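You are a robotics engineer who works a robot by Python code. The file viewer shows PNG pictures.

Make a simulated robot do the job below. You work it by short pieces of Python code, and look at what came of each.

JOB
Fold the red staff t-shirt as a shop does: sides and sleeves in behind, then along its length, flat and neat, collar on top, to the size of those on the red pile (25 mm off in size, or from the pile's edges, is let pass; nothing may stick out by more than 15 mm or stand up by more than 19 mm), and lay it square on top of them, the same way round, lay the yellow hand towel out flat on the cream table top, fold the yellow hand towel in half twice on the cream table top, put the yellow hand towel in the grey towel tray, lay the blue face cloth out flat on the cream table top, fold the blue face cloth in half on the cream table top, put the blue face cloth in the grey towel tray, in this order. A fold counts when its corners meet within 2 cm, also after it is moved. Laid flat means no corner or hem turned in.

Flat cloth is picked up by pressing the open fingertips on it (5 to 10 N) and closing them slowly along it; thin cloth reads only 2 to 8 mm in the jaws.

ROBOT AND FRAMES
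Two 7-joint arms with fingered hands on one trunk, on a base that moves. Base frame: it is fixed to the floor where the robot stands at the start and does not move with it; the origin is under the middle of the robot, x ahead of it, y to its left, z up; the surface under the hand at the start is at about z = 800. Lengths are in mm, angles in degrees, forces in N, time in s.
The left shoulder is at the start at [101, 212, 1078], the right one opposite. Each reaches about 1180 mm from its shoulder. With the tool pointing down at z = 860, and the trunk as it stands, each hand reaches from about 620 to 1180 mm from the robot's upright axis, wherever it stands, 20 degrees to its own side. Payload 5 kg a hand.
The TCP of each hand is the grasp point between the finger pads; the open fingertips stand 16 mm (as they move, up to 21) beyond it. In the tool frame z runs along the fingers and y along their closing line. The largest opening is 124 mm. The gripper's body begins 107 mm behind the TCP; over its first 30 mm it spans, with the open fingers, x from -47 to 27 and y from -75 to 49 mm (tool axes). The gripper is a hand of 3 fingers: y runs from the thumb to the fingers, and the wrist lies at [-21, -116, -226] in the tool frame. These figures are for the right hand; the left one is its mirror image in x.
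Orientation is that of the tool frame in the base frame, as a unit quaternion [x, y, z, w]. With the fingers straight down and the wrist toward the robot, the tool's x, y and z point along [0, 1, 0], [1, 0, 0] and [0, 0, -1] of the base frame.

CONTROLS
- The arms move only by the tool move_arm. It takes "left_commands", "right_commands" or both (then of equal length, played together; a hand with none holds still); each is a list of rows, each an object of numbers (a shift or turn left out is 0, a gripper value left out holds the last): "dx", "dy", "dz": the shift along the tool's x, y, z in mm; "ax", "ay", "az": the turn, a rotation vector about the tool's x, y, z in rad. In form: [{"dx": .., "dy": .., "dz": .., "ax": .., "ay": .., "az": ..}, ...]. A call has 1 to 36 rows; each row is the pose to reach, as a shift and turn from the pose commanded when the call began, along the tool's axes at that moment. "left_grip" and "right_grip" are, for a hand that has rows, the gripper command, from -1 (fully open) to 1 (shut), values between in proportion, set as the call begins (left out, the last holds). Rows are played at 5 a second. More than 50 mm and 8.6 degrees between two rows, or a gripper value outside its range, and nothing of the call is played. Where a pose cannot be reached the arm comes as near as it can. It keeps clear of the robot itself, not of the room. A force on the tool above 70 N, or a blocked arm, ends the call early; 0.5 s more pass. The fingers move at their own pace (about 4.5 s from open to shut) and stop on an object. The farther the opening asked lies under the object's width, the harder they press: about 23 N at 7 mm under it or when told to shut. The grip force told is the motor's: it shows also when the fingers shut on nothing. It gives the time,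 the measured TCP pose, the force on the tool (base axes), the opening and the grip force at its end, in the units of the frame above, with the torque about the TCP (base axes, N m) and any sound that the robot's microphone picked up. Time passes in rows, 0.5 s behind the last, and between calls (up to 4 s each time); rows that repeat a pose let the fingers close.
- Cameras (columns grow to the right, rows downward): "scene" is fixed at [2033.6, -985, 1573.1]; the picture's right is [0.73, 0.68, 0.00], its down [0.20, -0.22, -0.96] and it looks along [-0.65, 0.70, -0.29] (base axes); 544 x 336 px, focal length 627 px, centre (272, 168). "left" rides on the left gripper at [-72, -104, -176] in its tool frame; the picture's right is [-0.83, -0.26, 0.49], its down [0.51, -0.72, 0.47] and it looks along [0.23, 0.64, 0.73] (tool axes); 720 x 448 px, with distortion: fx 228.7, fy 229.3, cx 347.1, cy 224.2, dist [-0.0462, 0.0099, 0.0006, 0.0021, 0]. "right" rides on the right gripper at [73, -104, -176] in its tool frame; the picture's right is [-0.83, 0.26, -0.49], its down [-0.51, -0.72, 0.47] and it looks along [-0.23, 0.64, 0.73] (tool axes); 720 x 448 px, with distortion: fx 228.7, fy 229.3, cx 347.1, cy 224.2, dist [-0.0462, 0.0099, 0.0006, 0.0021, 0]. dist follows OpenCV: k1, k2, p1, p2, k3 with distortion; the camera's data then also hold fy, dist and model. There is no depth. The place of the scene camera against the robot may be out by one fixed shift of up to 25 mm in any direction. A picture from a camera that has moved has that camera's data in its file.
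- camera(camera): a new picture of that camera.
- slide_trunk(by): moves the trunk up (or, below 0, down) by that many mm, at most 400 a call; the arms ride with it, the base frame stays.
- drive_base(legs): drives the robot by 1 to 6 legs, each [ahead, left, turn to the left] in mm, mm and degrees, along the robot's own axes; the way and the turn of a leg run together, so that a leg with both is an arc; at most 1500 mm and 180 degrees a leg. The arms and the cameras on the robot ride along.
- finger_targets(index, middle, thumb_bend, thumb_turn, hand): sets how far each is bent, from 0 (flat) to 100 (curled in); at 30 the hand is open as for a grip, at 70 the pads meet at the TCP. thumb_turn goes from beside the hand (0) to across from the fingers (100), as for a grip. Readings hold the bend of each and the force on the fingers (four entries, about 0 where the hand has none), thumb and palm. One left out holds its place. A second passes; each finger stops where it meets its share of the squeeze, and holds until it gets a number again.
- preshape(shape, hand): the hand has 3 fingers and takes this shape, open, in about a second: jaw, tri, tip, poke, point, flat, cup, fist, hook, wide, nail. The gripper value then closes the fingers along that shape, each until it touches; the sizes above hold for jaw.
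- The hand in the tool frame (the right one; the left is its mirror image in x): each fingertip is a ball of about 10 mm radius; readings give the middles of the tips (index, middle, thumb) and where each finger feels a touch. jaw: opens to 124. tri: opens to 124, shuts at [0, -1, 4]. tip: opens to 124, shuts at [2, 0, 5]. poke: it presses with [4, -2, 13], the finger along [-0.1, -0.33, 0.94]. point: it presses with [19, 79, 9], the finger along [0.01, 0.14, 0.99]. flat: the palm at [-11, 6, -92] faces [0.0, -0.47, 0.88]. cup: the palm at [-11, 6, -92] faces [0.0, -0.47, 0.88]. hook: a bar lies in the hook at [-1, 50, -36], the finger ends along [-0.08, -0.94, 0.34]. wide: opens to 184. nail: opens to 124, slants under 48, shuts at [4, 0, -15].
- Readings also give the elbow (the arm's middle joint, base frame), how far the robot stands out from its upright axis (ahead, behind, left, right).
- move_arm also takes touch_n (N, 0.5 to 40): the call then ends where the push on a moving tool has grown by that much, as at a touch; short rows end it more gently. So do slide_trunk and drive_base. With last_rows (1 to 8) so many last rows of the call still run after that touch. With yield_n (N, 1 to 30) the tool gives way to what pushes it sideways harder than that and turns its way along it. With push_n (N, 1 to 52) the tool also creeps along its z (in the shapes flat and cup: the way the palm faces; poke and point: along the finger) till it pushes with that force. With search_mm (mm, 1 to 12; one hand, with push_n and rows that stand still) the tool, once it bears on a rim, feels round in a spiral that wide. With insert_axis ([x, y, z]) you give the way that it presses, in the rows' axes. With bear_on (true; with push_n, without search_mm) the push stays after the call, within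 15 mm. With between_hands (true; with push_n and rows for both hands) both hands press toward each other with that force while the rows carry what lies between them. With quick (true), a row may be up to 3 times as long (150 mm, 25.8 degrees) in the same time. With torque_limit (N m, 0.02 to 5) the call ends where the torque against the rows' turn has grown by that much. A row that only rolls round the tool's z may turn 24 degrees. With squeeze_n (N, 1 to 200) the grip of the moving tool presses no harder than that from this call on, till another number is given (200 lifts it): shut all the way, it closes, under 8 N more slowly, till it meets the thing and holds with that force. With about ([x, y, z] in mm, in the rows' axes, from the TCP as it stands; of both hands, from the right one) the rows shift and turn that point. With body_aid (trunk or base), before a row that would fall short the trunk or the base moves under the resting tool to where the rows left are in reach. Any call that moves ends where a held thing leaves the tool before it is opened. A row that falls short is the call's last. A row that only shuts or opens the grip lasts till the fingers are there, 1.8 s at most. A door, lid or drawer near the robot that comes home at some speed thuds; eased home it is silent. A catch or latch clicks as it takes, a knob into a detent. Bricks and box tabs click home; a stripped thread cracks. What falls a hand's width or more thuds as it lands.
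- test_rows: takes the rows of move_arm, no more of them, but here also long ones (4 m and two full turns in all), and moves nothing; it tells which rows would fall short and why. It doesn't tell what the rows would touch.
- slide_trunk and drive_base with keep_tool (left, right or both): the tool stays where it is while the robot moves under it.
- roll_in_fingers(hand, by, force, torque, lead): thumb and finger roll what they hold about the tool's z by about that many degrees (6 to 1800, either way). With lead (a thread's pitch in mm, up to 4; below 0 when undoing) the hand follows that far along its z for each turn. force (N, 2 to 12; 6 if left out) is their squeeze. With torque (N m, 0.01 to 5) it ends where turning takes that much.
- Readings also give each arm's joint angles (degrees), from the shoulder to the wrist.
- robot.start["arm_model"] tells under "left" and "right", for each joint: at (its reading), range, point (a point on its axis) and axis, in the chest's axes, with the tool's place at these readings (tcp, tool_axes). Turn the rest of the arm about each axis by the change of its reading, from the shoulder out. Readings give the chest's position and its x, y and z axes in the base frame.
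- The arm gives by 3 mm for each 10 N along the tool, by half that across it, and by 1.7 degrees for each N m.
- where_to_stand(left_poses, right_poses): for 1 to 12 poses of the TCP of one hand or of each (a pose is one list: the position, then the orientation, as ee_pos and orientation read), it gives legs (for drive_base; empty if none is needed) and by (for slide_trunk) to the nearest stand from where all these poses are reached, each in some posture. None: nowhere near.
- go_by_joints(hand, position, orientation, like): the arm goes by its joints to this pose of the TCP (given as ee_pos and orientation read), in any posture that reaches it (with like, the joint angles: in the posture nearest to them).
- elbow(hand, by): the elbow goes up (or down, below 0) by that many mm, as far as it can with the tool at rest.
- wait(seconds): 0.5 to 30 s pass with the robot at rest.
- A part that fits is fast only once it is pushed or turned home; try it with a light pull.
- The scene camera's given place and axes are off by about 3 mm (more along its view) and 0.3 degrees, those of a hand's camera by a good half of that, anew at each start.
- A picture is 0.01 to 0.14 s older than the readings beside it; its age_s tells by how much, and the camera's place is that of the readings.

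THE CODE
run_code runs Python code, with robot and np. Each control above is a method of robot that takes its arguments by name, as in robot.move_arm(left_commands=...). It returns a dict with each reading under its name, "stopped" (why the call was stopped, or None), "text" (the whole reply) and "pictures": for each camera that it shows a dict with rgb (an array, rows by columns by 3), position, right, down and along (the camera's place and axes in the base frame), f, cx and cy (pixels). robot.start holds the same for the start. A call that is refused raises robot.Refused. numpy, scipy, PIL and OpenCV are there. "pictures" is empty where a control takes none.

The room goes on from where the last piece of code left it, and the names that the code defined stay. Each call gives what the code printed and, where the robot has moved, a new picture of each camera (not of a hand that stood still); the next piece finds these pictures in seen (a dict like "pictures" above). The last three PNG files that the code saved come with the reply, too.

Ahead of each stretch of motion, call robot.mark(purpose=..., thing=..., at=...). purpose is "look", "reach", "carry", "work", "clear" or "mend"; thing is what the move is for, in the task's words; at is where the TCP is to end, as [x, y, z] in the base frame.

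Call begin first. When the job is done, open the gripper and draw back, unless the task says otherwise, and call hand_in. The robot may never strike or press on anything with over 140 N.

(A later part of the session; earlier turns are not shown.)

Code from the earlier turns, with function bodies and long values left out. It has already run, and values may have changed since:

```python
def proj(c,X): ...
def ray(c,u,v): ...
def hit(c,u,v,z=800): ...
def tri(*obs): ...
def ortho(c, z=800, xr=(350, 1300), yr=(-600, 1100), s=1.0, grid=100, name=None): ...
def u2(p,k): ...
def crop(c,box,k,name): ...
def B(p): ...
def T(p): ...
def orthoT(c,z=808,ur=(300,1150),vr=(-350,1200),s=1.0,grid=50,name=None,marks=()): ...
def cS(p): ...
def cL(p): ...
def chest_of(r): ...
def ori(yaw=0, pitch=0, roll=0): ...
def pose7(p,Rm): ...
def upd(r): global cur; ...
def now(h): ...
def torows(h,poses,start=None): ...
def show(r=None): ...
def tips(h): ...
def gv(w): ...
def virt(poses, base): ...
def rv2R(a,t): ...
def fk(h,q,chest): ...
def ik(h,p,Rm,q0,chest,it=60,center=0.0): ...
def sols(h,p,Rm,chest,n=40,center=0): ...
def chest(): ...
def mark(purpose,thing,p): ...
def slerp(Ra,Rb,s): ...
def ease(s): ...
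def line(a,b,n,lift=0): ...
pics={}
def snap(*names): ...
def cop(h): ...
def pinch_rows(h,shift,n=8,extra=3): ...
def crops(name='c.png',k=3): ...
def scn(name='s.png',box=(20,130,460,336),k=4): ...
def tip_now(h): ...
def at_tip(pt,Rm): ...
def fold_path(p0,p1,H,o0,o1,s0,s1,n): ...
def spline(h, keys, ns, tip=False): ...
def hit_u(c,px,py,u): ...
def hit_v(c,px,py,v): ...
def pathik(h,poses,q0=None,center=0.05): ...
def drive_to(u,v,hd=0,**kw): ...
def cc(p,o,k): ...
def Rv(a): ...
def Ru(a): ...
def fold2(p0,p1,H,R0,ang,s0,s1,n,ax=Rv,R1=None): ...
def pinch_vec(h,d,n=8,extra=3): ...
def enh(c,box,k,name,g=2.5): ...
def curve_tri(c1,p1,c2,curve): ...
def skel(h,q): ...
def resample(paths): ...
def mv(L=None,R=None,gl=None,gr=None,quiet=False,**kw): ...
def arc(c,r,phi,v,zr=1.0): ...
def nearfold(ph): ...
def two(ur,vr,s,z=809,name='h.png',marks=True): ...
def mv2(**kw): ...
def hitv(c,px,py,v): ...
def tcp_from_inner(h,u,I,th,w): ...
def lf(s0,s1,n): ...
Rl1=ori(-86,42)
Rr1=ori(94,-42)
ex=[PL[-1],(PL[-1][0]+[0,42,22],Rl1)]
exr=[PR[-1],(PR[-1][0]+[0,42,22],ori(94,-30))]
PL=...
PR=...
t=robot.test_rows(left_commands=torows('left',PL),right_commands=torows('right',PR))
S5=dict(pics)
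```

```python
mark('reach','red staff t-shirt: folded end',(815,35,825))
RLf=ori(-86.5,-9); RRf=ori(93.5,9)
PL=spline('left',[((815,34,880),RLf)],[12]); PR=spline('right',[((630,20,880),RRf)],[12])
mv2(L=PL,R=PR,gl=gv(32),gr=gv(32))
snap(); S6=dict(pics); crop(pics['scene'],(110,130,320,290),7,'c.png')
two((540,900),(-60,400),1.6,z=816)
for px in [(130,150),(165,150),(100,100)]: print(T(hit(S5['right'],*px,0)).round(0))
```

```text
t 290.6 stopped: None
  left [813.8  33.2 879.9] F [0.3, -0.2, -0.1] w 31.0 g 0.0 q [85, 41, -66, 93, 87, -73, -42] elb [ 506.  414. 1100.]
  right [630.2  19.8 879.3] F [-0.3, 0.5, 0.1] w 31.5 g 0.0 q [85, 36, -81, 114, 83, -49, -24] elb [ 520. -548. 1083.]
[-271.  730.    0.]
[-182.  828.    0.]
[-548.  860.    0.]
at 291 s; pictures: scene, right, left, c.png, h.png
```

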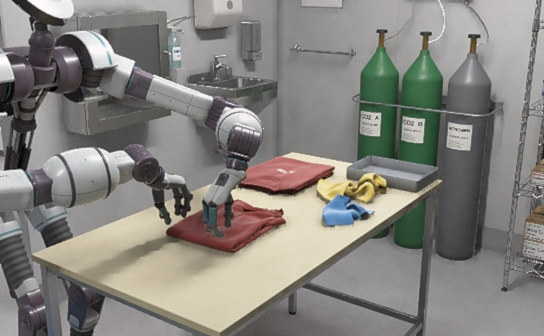

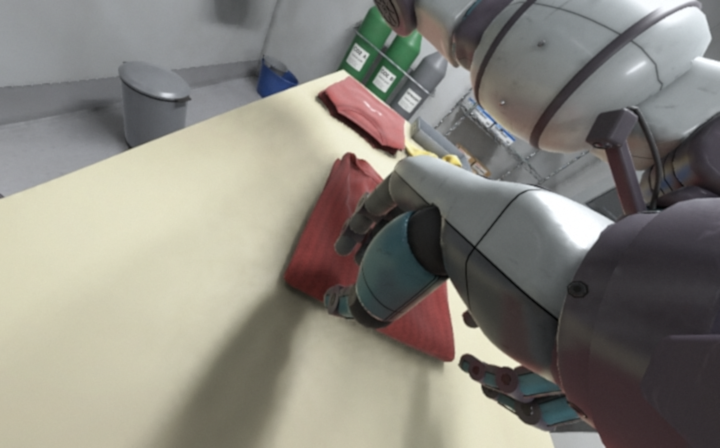

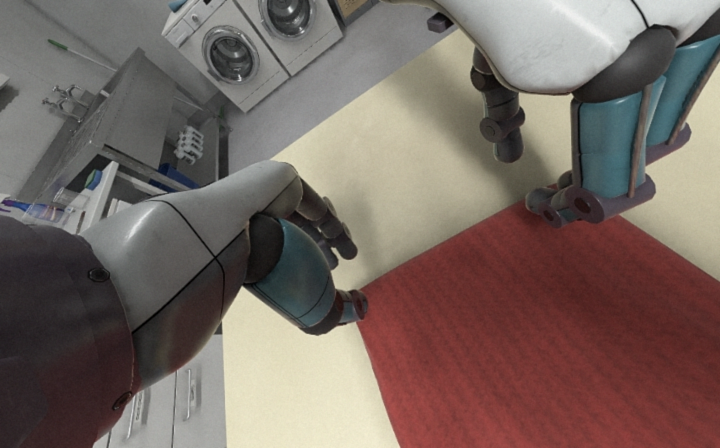

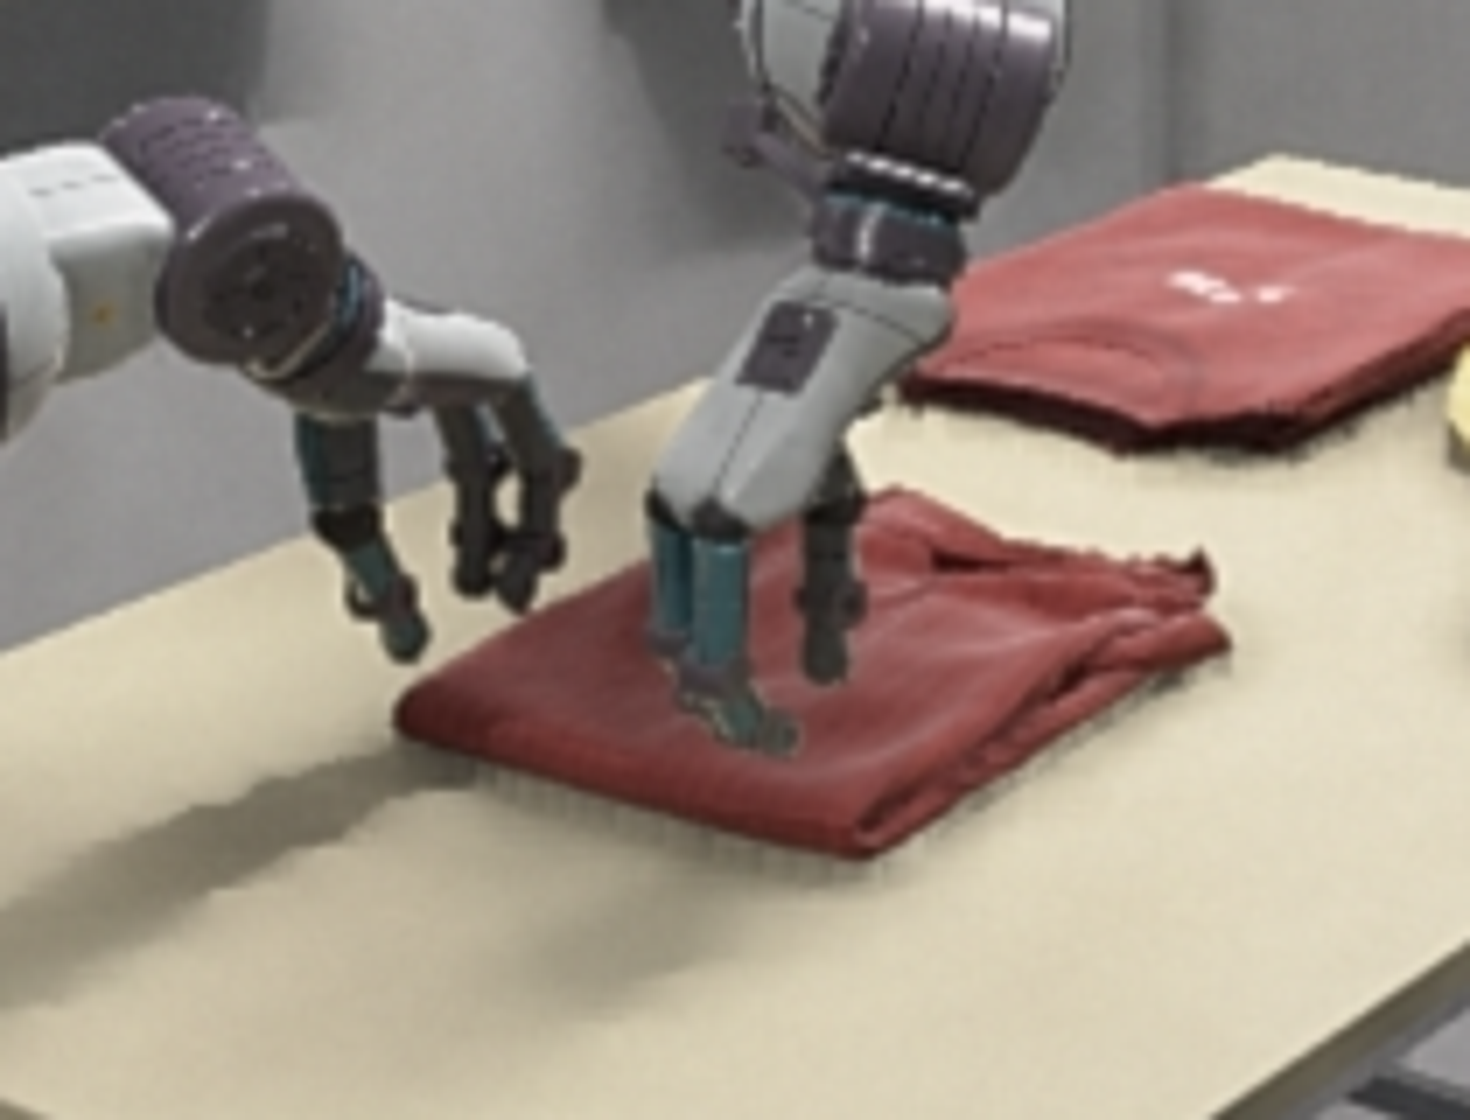

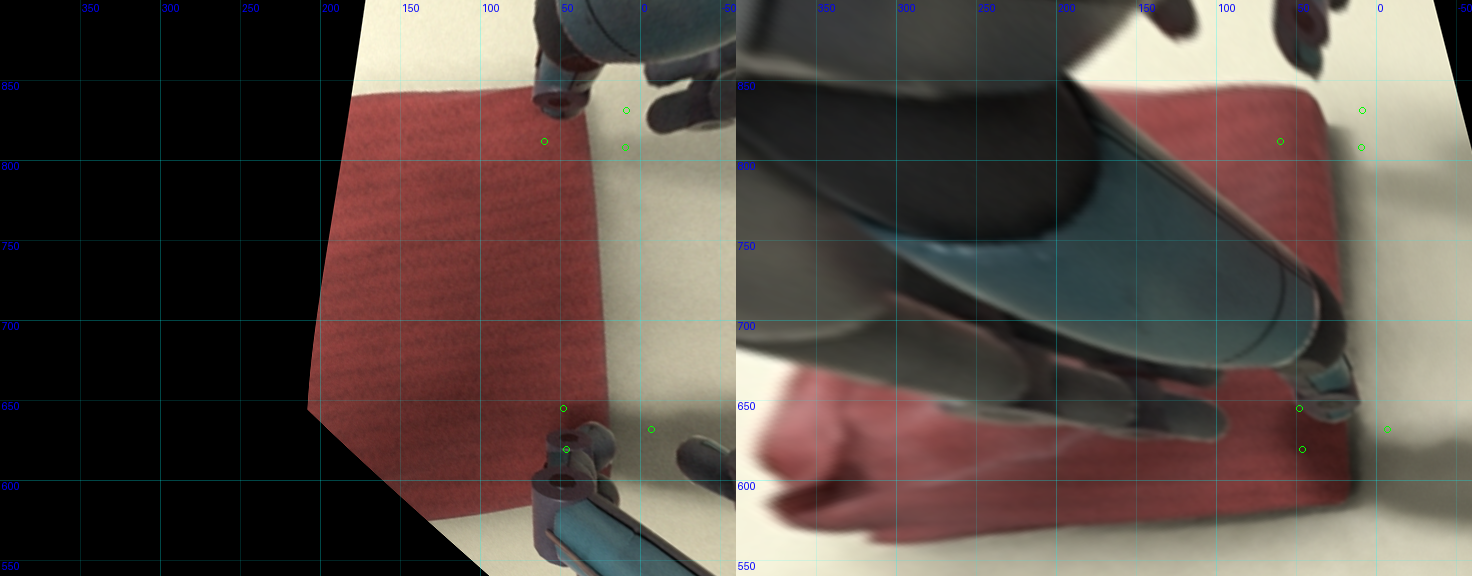

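```python
mv2(L=spline('left',[((807,44,825),RLf)],[5]),R=spline('right',[((623,29,825),RRf)],[5]),quiet=True)
mv2(L=pinch_vec('left',(0,0,0),3,2),R=pinch_vec('right',(0,0,0),3,2),push_n=6)
mv2(L=pinch_vec('left',(-1,14,0),7,4),R=pinch_vec('right',(-1,14,0),7,4),gl=1,gr=1,push_n=6,squeeze_n=14)
snap(); crop(pics['scene'],(140,180,290,280),9,'c.png'); crops('a.png'); print(tips('left'),tips('right'))
```

```text
t 293.5 stopped: None
  left [807.3  44.6 821.3] F [1.3, -0.2, 6.8] w 32.7 g 0.0 q [80, 41, -67, 91, 85, -69, -45] elb [ 490.  416. 1075.]
  right [623.2  29.4 821.8] F [0.9, -0.3, 6.8] w 31.7 g 0.1 q [81, 34, -83, 111, 79, -46, -26] elb [ 511. -537. 1052.]
t 296.2 stopped: None
  left [806.3  58.2 822.3] F [0.8, -1.4, 6.6] w 0.0 g 14.1 q [80, 42, -66, 92, 85, -70, -46] elb [ 484.  424. 1077.]
  right [622.6  43.9 822.9] F [0.7, 0.2, 5.7] w 3.4 g 13.8 q [81, 33, -82, 111, 78, -46, -24] elb [ 516. -526. 1048.]
[[798.61673545  52.51043406 815.56970677]
 [822.31390689  56.40492701 817.1371857 ]
 [804.24773141  75.74893798 820.96635571]] [[613.80279882  51.06520746 818.8476525 ]
 [636.11462339  54.89918004 821.24622259]
 [624.3788377   30.73352563 817.81803339]]
at 296 s; pictures: scene, right, left, c.png, a.png
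```

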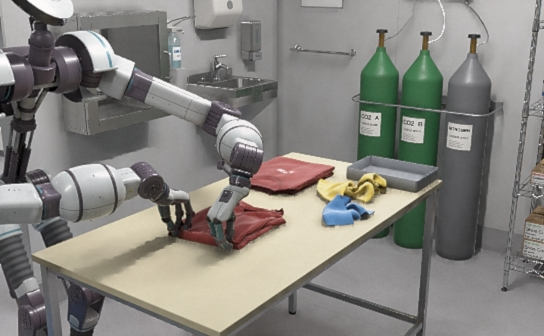

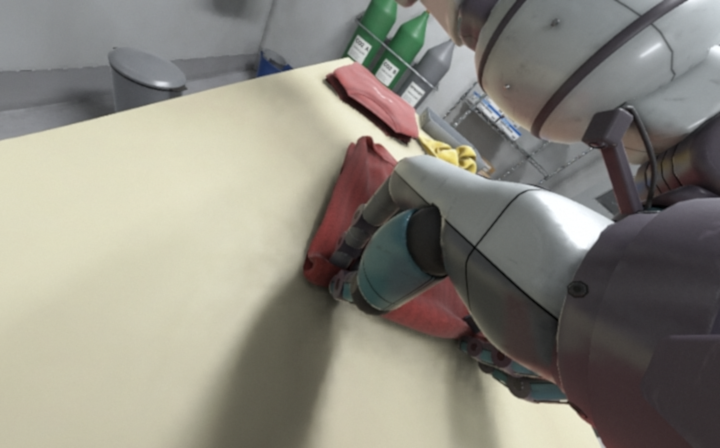

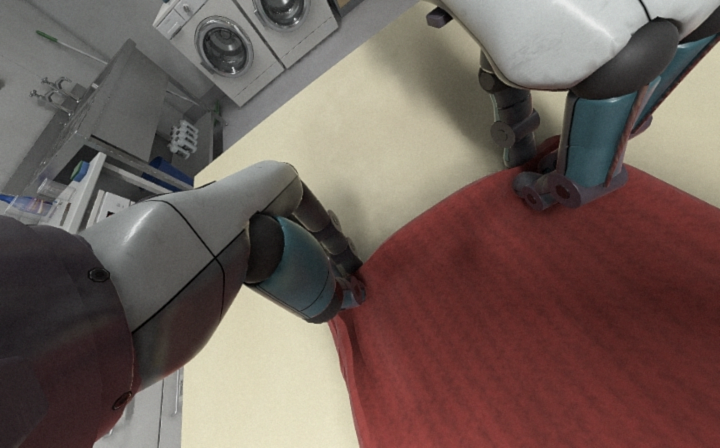

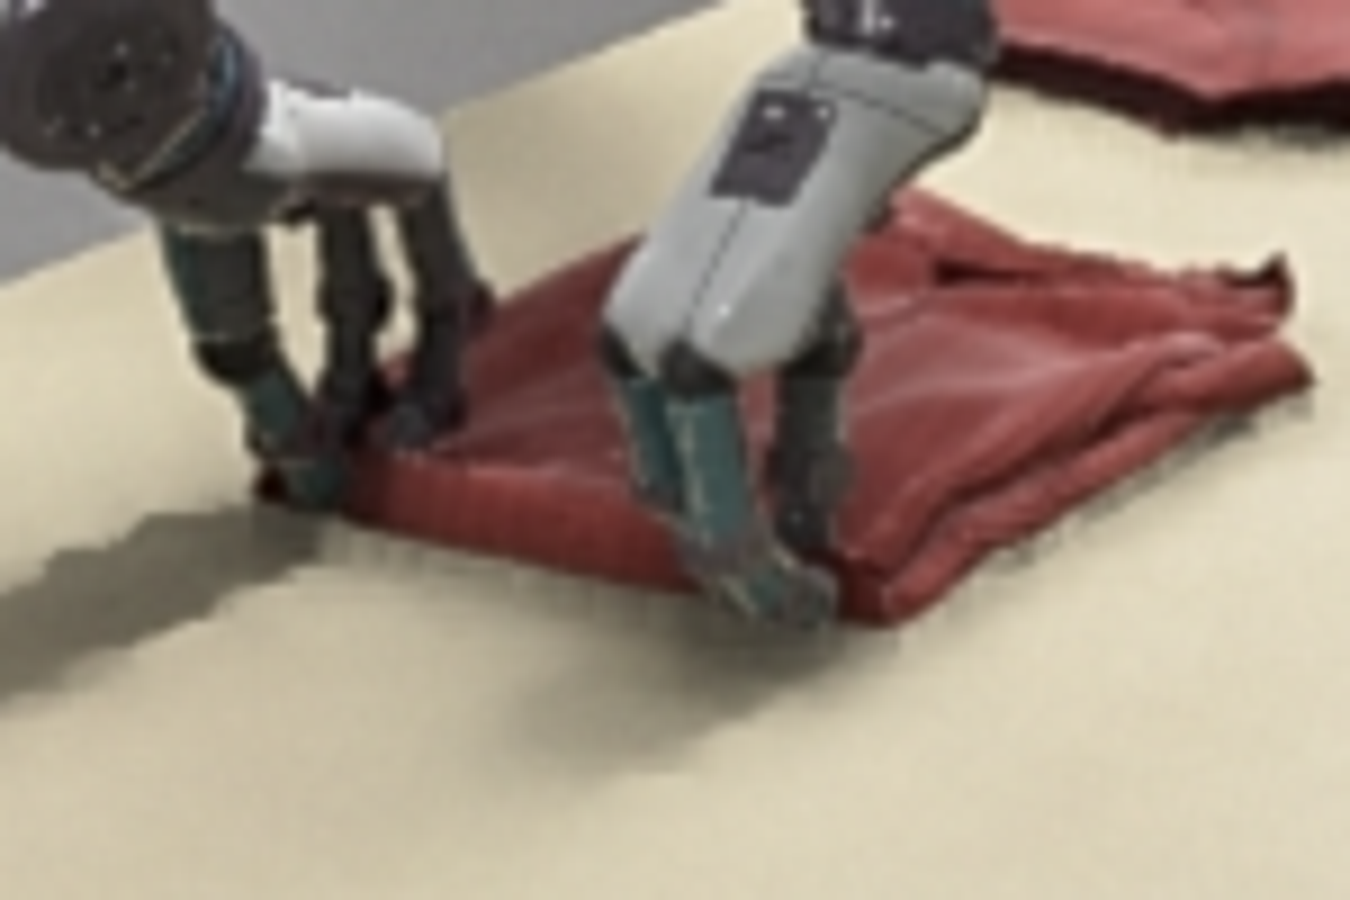

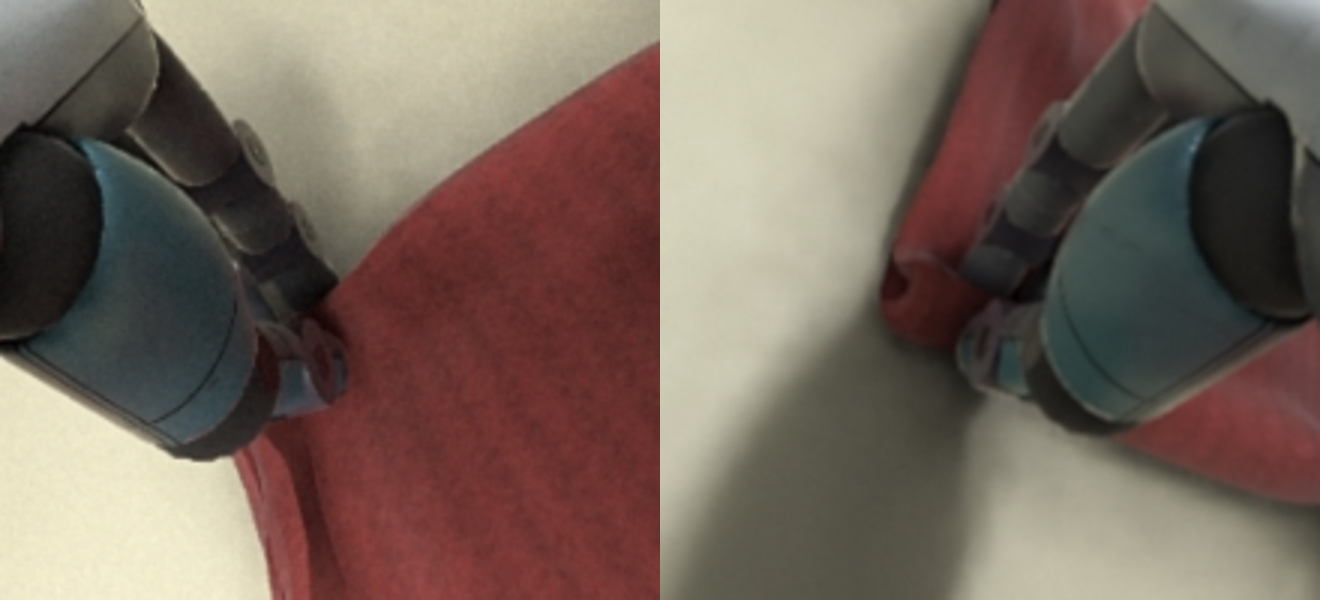

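```python
RL0=ori(-90,0); RR0=ori(90,0)
base=(25,510,0)
Lp=[((647,520,1235),RL0),((647,560,1180),RL0),((647,680,1060),ori(-90,10)),((647,800,940),ori(-90,30)),((647,862,872),ori(-90,40)),((647,900,890),ori(-90,30))]
Rp=[((462,520,1235),RR0),((462,560,1180),RR0),((462,680,1060),ori(90,-10)),((462,800,940),ori(90,-30)),((462,862,872),ori(90,-40)),((462,900,890),ori(90,-25))]
for base in [(25,510,0),(10,540,0),(0,570,0)]:
    t=robot.test_rows(left_commands=torows('left',virt(Lp,base)),right_commands=torows('right',virt(Rp,base))); print(base,t['text'].split('left fingertips')[0])
for x,y in zip(pathik('left',virt(Lp,base)),pathik('right',virt(Rp,base))): print(x,y)
mark('carry','red staff t-shirt: onto the red pile',(647,862,872))
PL=spline('left',[((803,66,900),ori(-87,-6))],[5]); PR=spline('right',[((618,53,900),ori(93,6))],[5])
mv2(L=PL,R=PR)
snap(); crop(pics['scene'],(140,160,290,280),9,'c.png'); crops('a.png')
```

```text
(25, 510, 0) every row is in reach

(10, 540, 0) every row is in reach

(0, 570, 0) every row is in reach

([107, 28, -58, 99, 101, -85, -18], np.float64(0.0), [597.0, 326.0, 1243.0]) ([112, 51, -61, 129, 113, -76, -8], np.float64(0.0), [487.0, -647.0, 1283.0])
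([103, 34, -60, 103, 101, -81, -22], np.float64(0.0), [572.0, 369.0, 1216.0]) ([109, 47, -65, 131, 105, -72, -5], np.float64(0.0), [510.0, -624.0, 1259.0])
([86, 50, -54, 107, 107, -71, -41], np.float64(0.0), [463.0, 474.0, 1136.0]) ([108, 28, -80, 125, 86, -72, 7], np.float64(0.0), [597.0, -488.0, 1233.0])
([61, 57, -40, 95, 128, -69, -76], np.float64(0.0), [354.0, 514.0, 1065.0]) ([108, 2, -94, 104, 81, -80, 12], np.float64(0.0), [636.0, -283.0, 1218.0])
([51, 52, -30, 81, 134, -79, -90], np.float64(0.0), [330.0, 492.0, 1011.0]) ([104, -11, -100, 87, 81, -85, 9], np.float64(0.0), [616.0, -174.0, 1189.0])
([53, 55, -29, 84, 126, -81, -85], np.float64(0.0), [328.0, 509.0, 1037.0]) ([102, -7, -95, 92, 76, -75, 10], np.float64(0.0), [620.0, -206.0, 1173.0])
t 297.8 stopped: None
  left [803.   67.4 896.4] F [0.0, -0.3, -0.4] w 0.0 g 14.5 q [83, 45, -62, 95, 90, -74, -45] elb [ 480.  443. 1100.]
  right [617.5  53.5 897.2] F [0.5, 0.8, -0.2] w 3.0 g 14.4 q [87, 31, -81, 115, 78, -53, -15] elb [ 544. -513. 1086.]
at 298 s; pictures: scene, right, left, c.png, a.png
```

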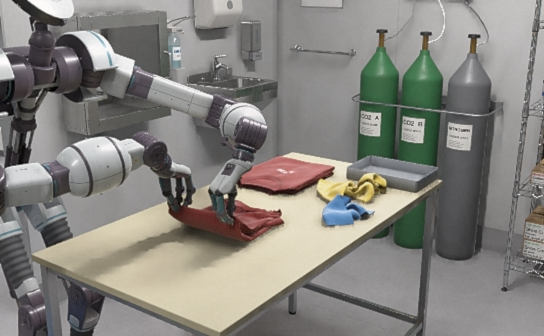

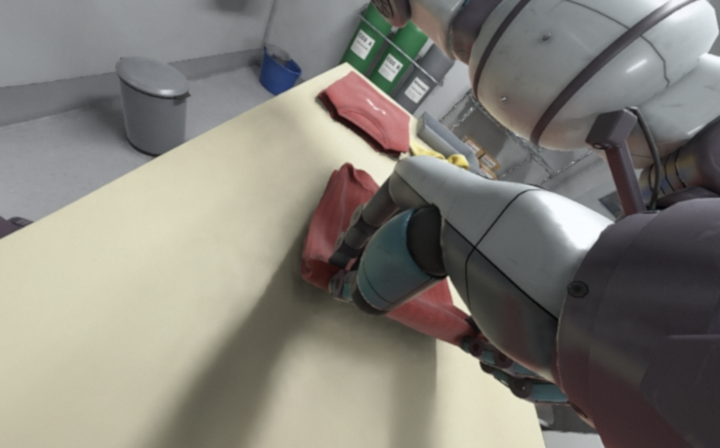

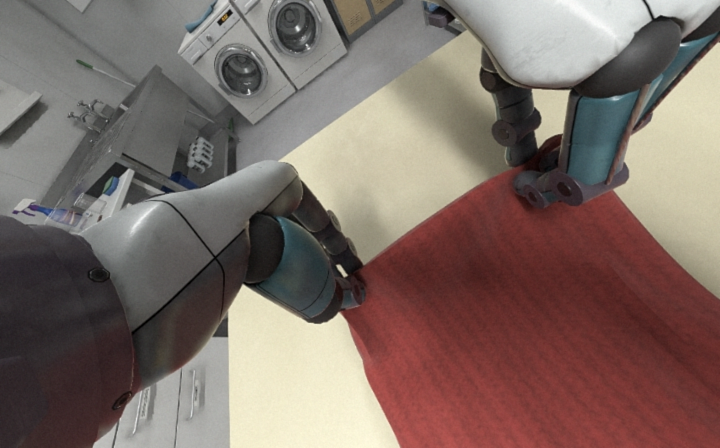

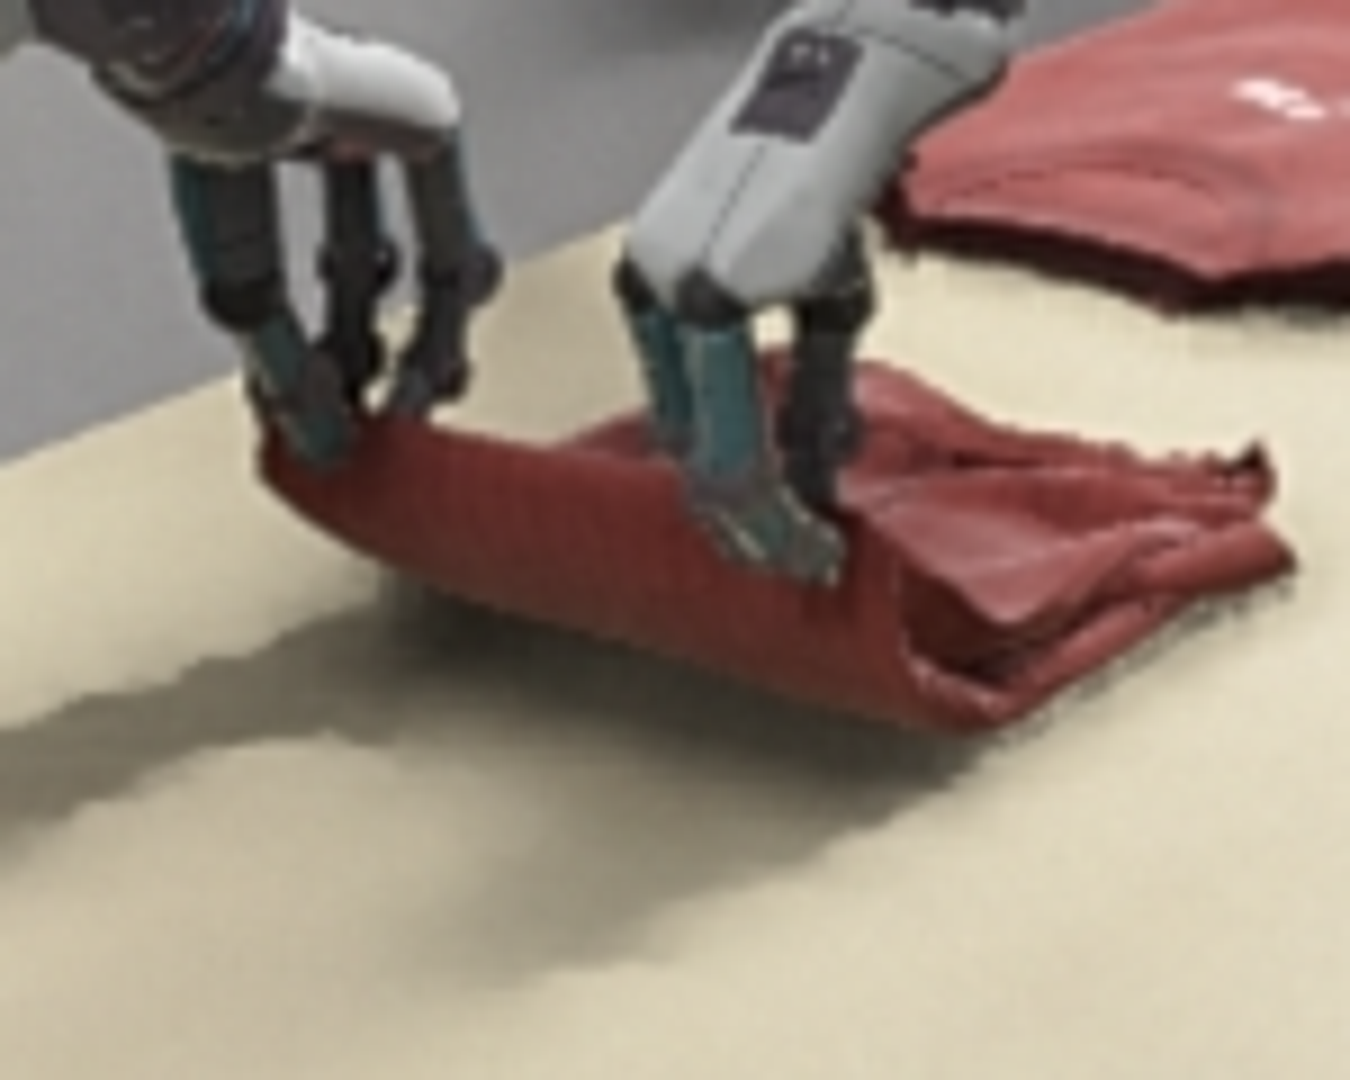

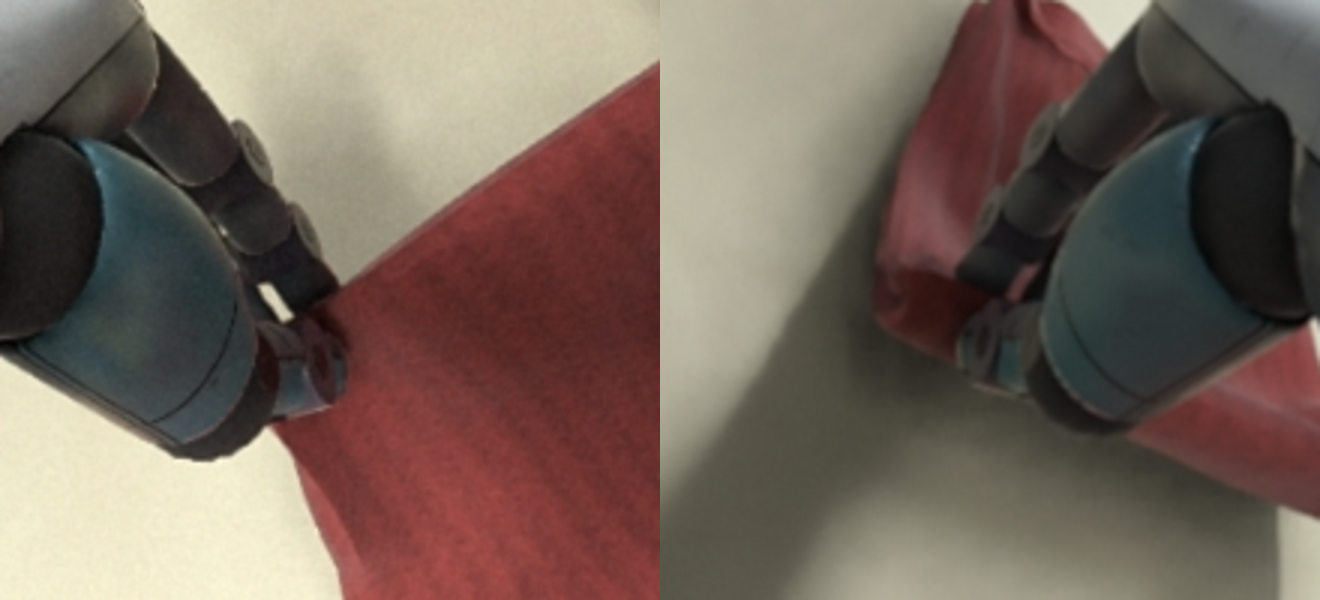

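```python
PL=spline('left',[((775,35,1060),ori(-88,-3)),((730,-65,1232),RL0)],[8,10]); PR=spline('right',[((590,27,1060),ori(92,3)),((545,-65,1232),RR0)],[8,10])
t=robot.test_rows(left_commands=torows('left',PL),right_commands=torows('right',PR)); print(t['text'])
if 'every row' in t['text']:
    mv2(L=PL,R=PR)
    snap(); crop(pics['scene'],(70,70,270,280),5,'c.png')
```

```text
every row is in reach
left fingertips at the last pose, as now bent (base frame): [[725.0, 19.0, 1226.0], [748.0, 24.0, 1226.0], [729.0, 43.0, 1227.0]]
right fingertips at the last pose, as now bent (base frame): [[539.0, 11.0, 1228.0], [563.0, 17.0, 1229.0], [552.0, -9.0, 1230.0]]
t 301.8 stopped: None
  left [ 729.5  -65.4 1230.5] F [-0.5, -0.2, -1.0] w 0.0 g 14.1 q [105, 36, -55, 104, 104, -86, -20] elb [ 566.  383. 1232.]
  right [ 546.   -63.4 1232.3] F [-0.1, 0.5, -0.5] w 2.9 g 13.6 q [113, 40, -61, 129, 107, -75, 2] elb [ 544. -584. 1283.]
at 302 s; pictures: scene, right, left, c.png
```

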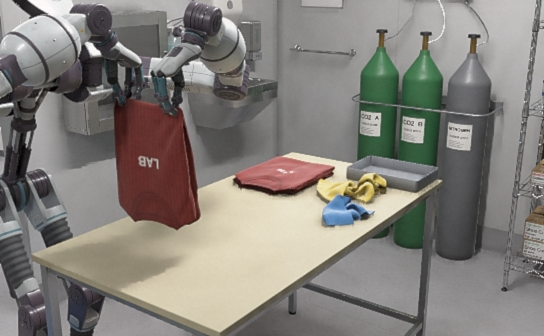

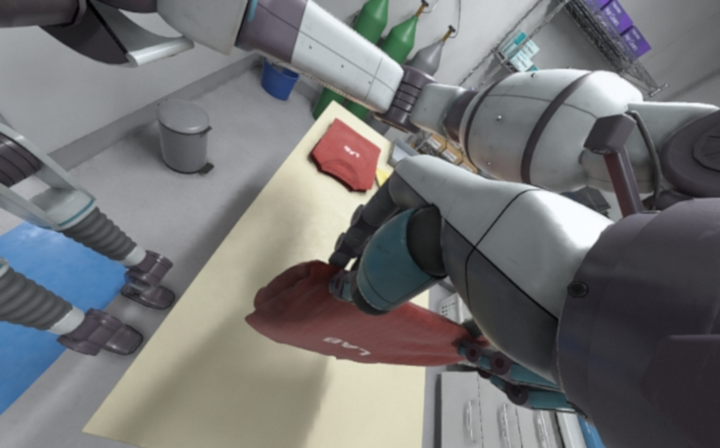

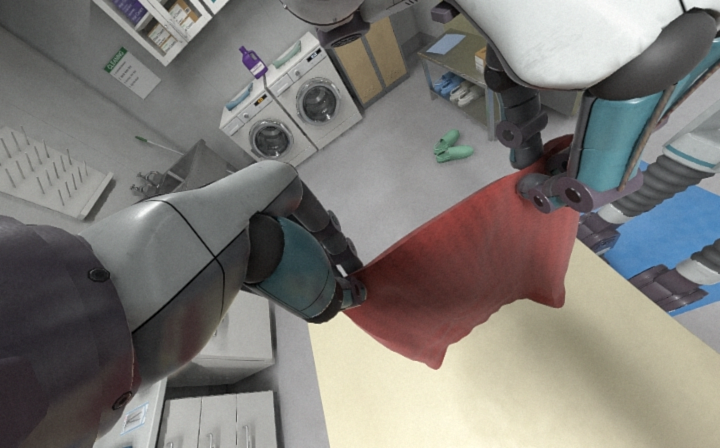

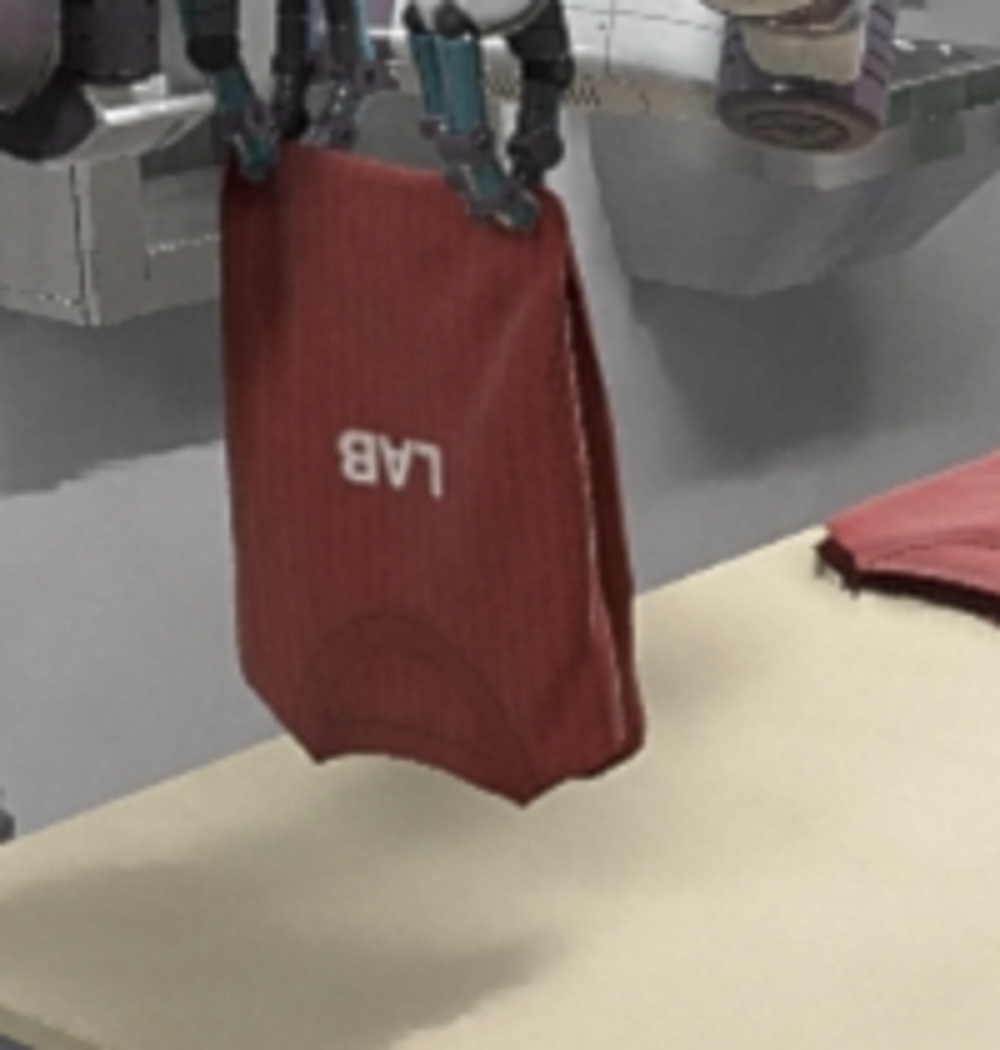

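```python
S7=dict(pics); sc=pics['scene']
crop(pics['right'],(230,240,480,390),5,'a.png'); crop(pics['left'],(330,150,600,390),4,'b.png')
for nm,p in [('near tip',(320,763)),('far tip',(523,806)),('near sh',(240,675)),('far sh',(622,752)),('hem far',(643,750)),('top near',(228,150)),('top far',(560,195))]:
    print(nm,[hitv(sc,*cc(p,(70,70),5),v) for v in (-95,-65,-35)])
X,e=tri((sc,*cc((320,763),(70,70),5)),(pics['right'],245,320)); print(T(X).round(0),e)
X,e=tri((sc,*cc((643,750),(70,70),5)),(pics['left'],437,368)); print(T(X).round(0),e)
```

```text
near tip [array([580., -95., 887.]), array([545., -65., 869.]), array([510., -35., 851.])]
far tip [array([743., -95., 900.]), array([713., -65., 883.]), array([682., -35., 865.])]
near sh [array([515., -95., 927.]), array([479., -65., 910.]), array([442., -35., 893.])]
far sh [array([819., -95., 950.]), array([790., -65., 934.]), array([762., -35., 917.])]
hem far [array([834., -95., 955.]), array([806., -65., 939.]), array([778., -35., 922.])]
top near [array([ 539.,  -95., 1242.]), array([ 503.,  -65., 1234.]), array([ 468.,  -35., 1225.])]
top far [array([ 791.,  -95., 1248.]), array([ 762.,  -65., 1239.]), array([ 733.,  -35., 1231.])]
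[514. -56. 855.] [np.float64(13.2), np.float64(13.2)]
[746.   7. 902.] [np.float64(5.2), np.float64(5.2)]
at 302 s; pictures: a.png, b.png
```

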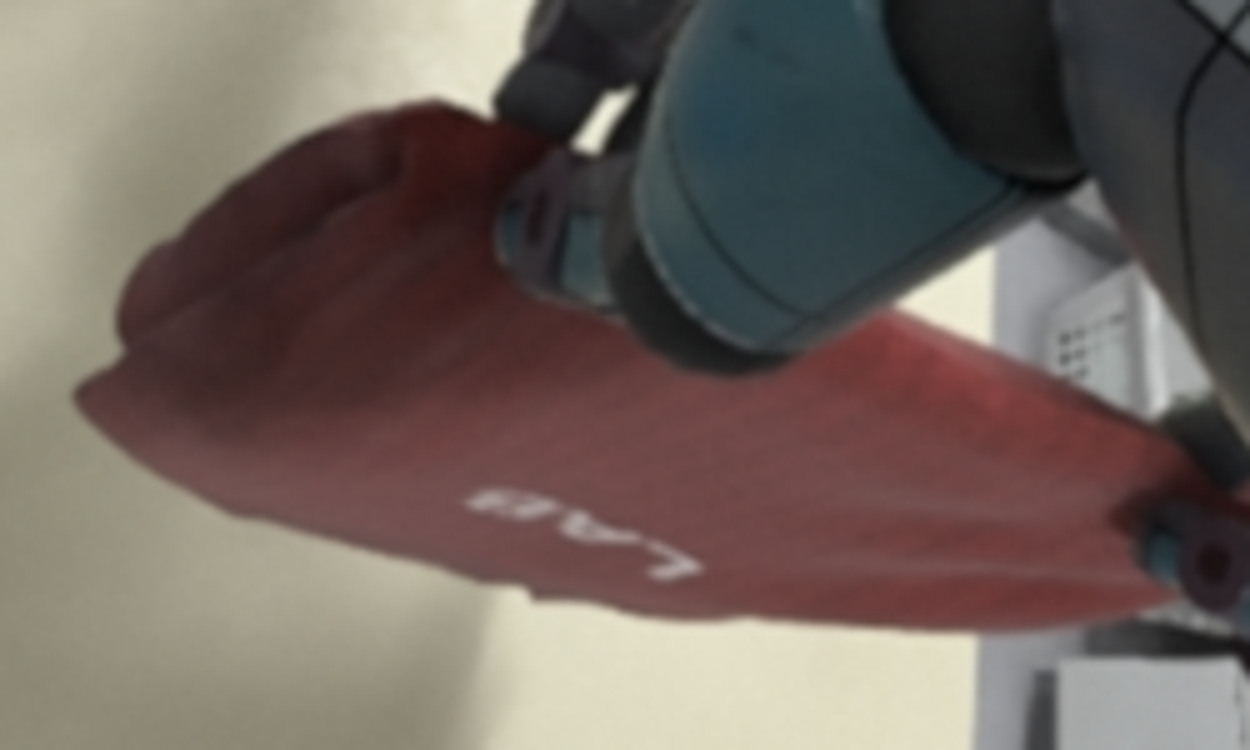

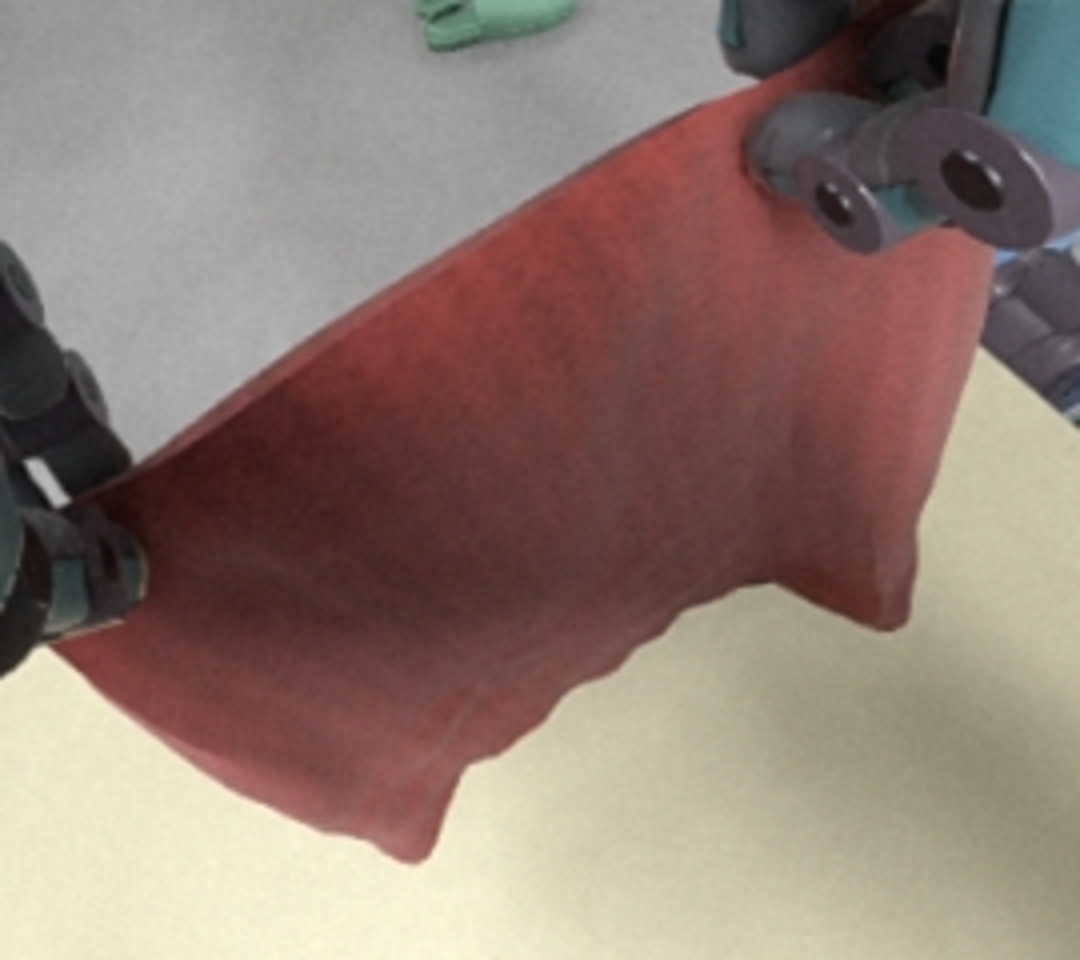

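```python
def layposes(uR,dv=0):
    K=[(462,1136,0),(520,1130,0),(600,1090,4),(690,1012,12),(780,925,24),(835,882,32),(853,868,36)]
    return [at_tip((uR+184,v+dv,z),ori(-90,a)) for v,z,a in K],[at_tip((uR,v+dv,z),ori(90,-a)) for v,z,a in K]
Lp,Rp=layposes(467)
Lp.append(((651,900,895),ori(-90,25))); Rp.append(((467,900,895),ori(90,-20)))
for base in [(20,430,0),(0,430,0),(20,445,0)]:
    t=robot.test_rows(left_commands=torows('left',virt(Lp,base)),right_commands=torows('right',virt(Rp,base))); print(base,t['text'].split('left fingertips')[0], pathik('right',virt(Rp,base))[-2])
```

```text
(20, 430, 0) right hand would fall short: row 7 (row 7: joint 2 at its end (1 is at the shoulder); short by 9.0 mm and 2.0 degrees; the last pose is in reach with the trunk moved by 50.0 mm; with body_aid the robot looks for a place from which the rows are in reach)
 ([91, -23, -86, 69, 66, -94, 4], np.float64(29.9), [577.0, -77.0, 1177.0])
(0, 430, 0) right hand would fall short: row 7 (row 7: joint 2 at its end (1 is at the shoulder); short by 9.0 mm and 1.0 degrees; the last pose is in reach with the trunk moved by 50.0 mm; with body_aid the robot looks for a place from which the rows are in reach)
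 ([91, -23, -86, 67, 66, -93, 2], np.float64(30.7), [577.0, -77.0, 1178.0])
(20, 445, 0) every row is in reach
 ([94, -23, -90, 71, 70, -90, 4], np.float64(1.3), [562.0, -77.0, 1130.0])
at 303 s; pictures: scene
```

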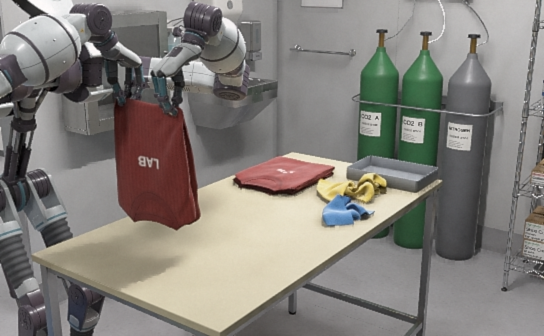

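```python
mv2(L=spline('left',[((729.5,-120,1190),RL0)],[6]),R=spline('right',[((545.5,-120,1190),RR0)],[6]),quiet=True)
drive_to(20,475)
snap(); crop(pics['scene'],(130,60,350,240),6,'c.png')
two((380,760),(380,920),1.4,z=835)
```

```text
t 310.2 stopped: None
  left [ 651.3  450.4 1191.2] F [-0.5, -0.1, -0.9] w 0.0 g 13.7 q [103, 32, -58, 105, 99, -82, -18] elb [ 504.  922. 1214.]
  right [ 466.5  450.6 1189.9] F [0.0, 0.8, -0.3] w 2.9 g 13.8 q [106, 50, -60, 133, 107, -74, -5] elb [ 415.  -71. 1248.]
base [ 21. 486.   0.] 0.0
at 310 s; pictures: scene, right, left, c.png, h.png
```

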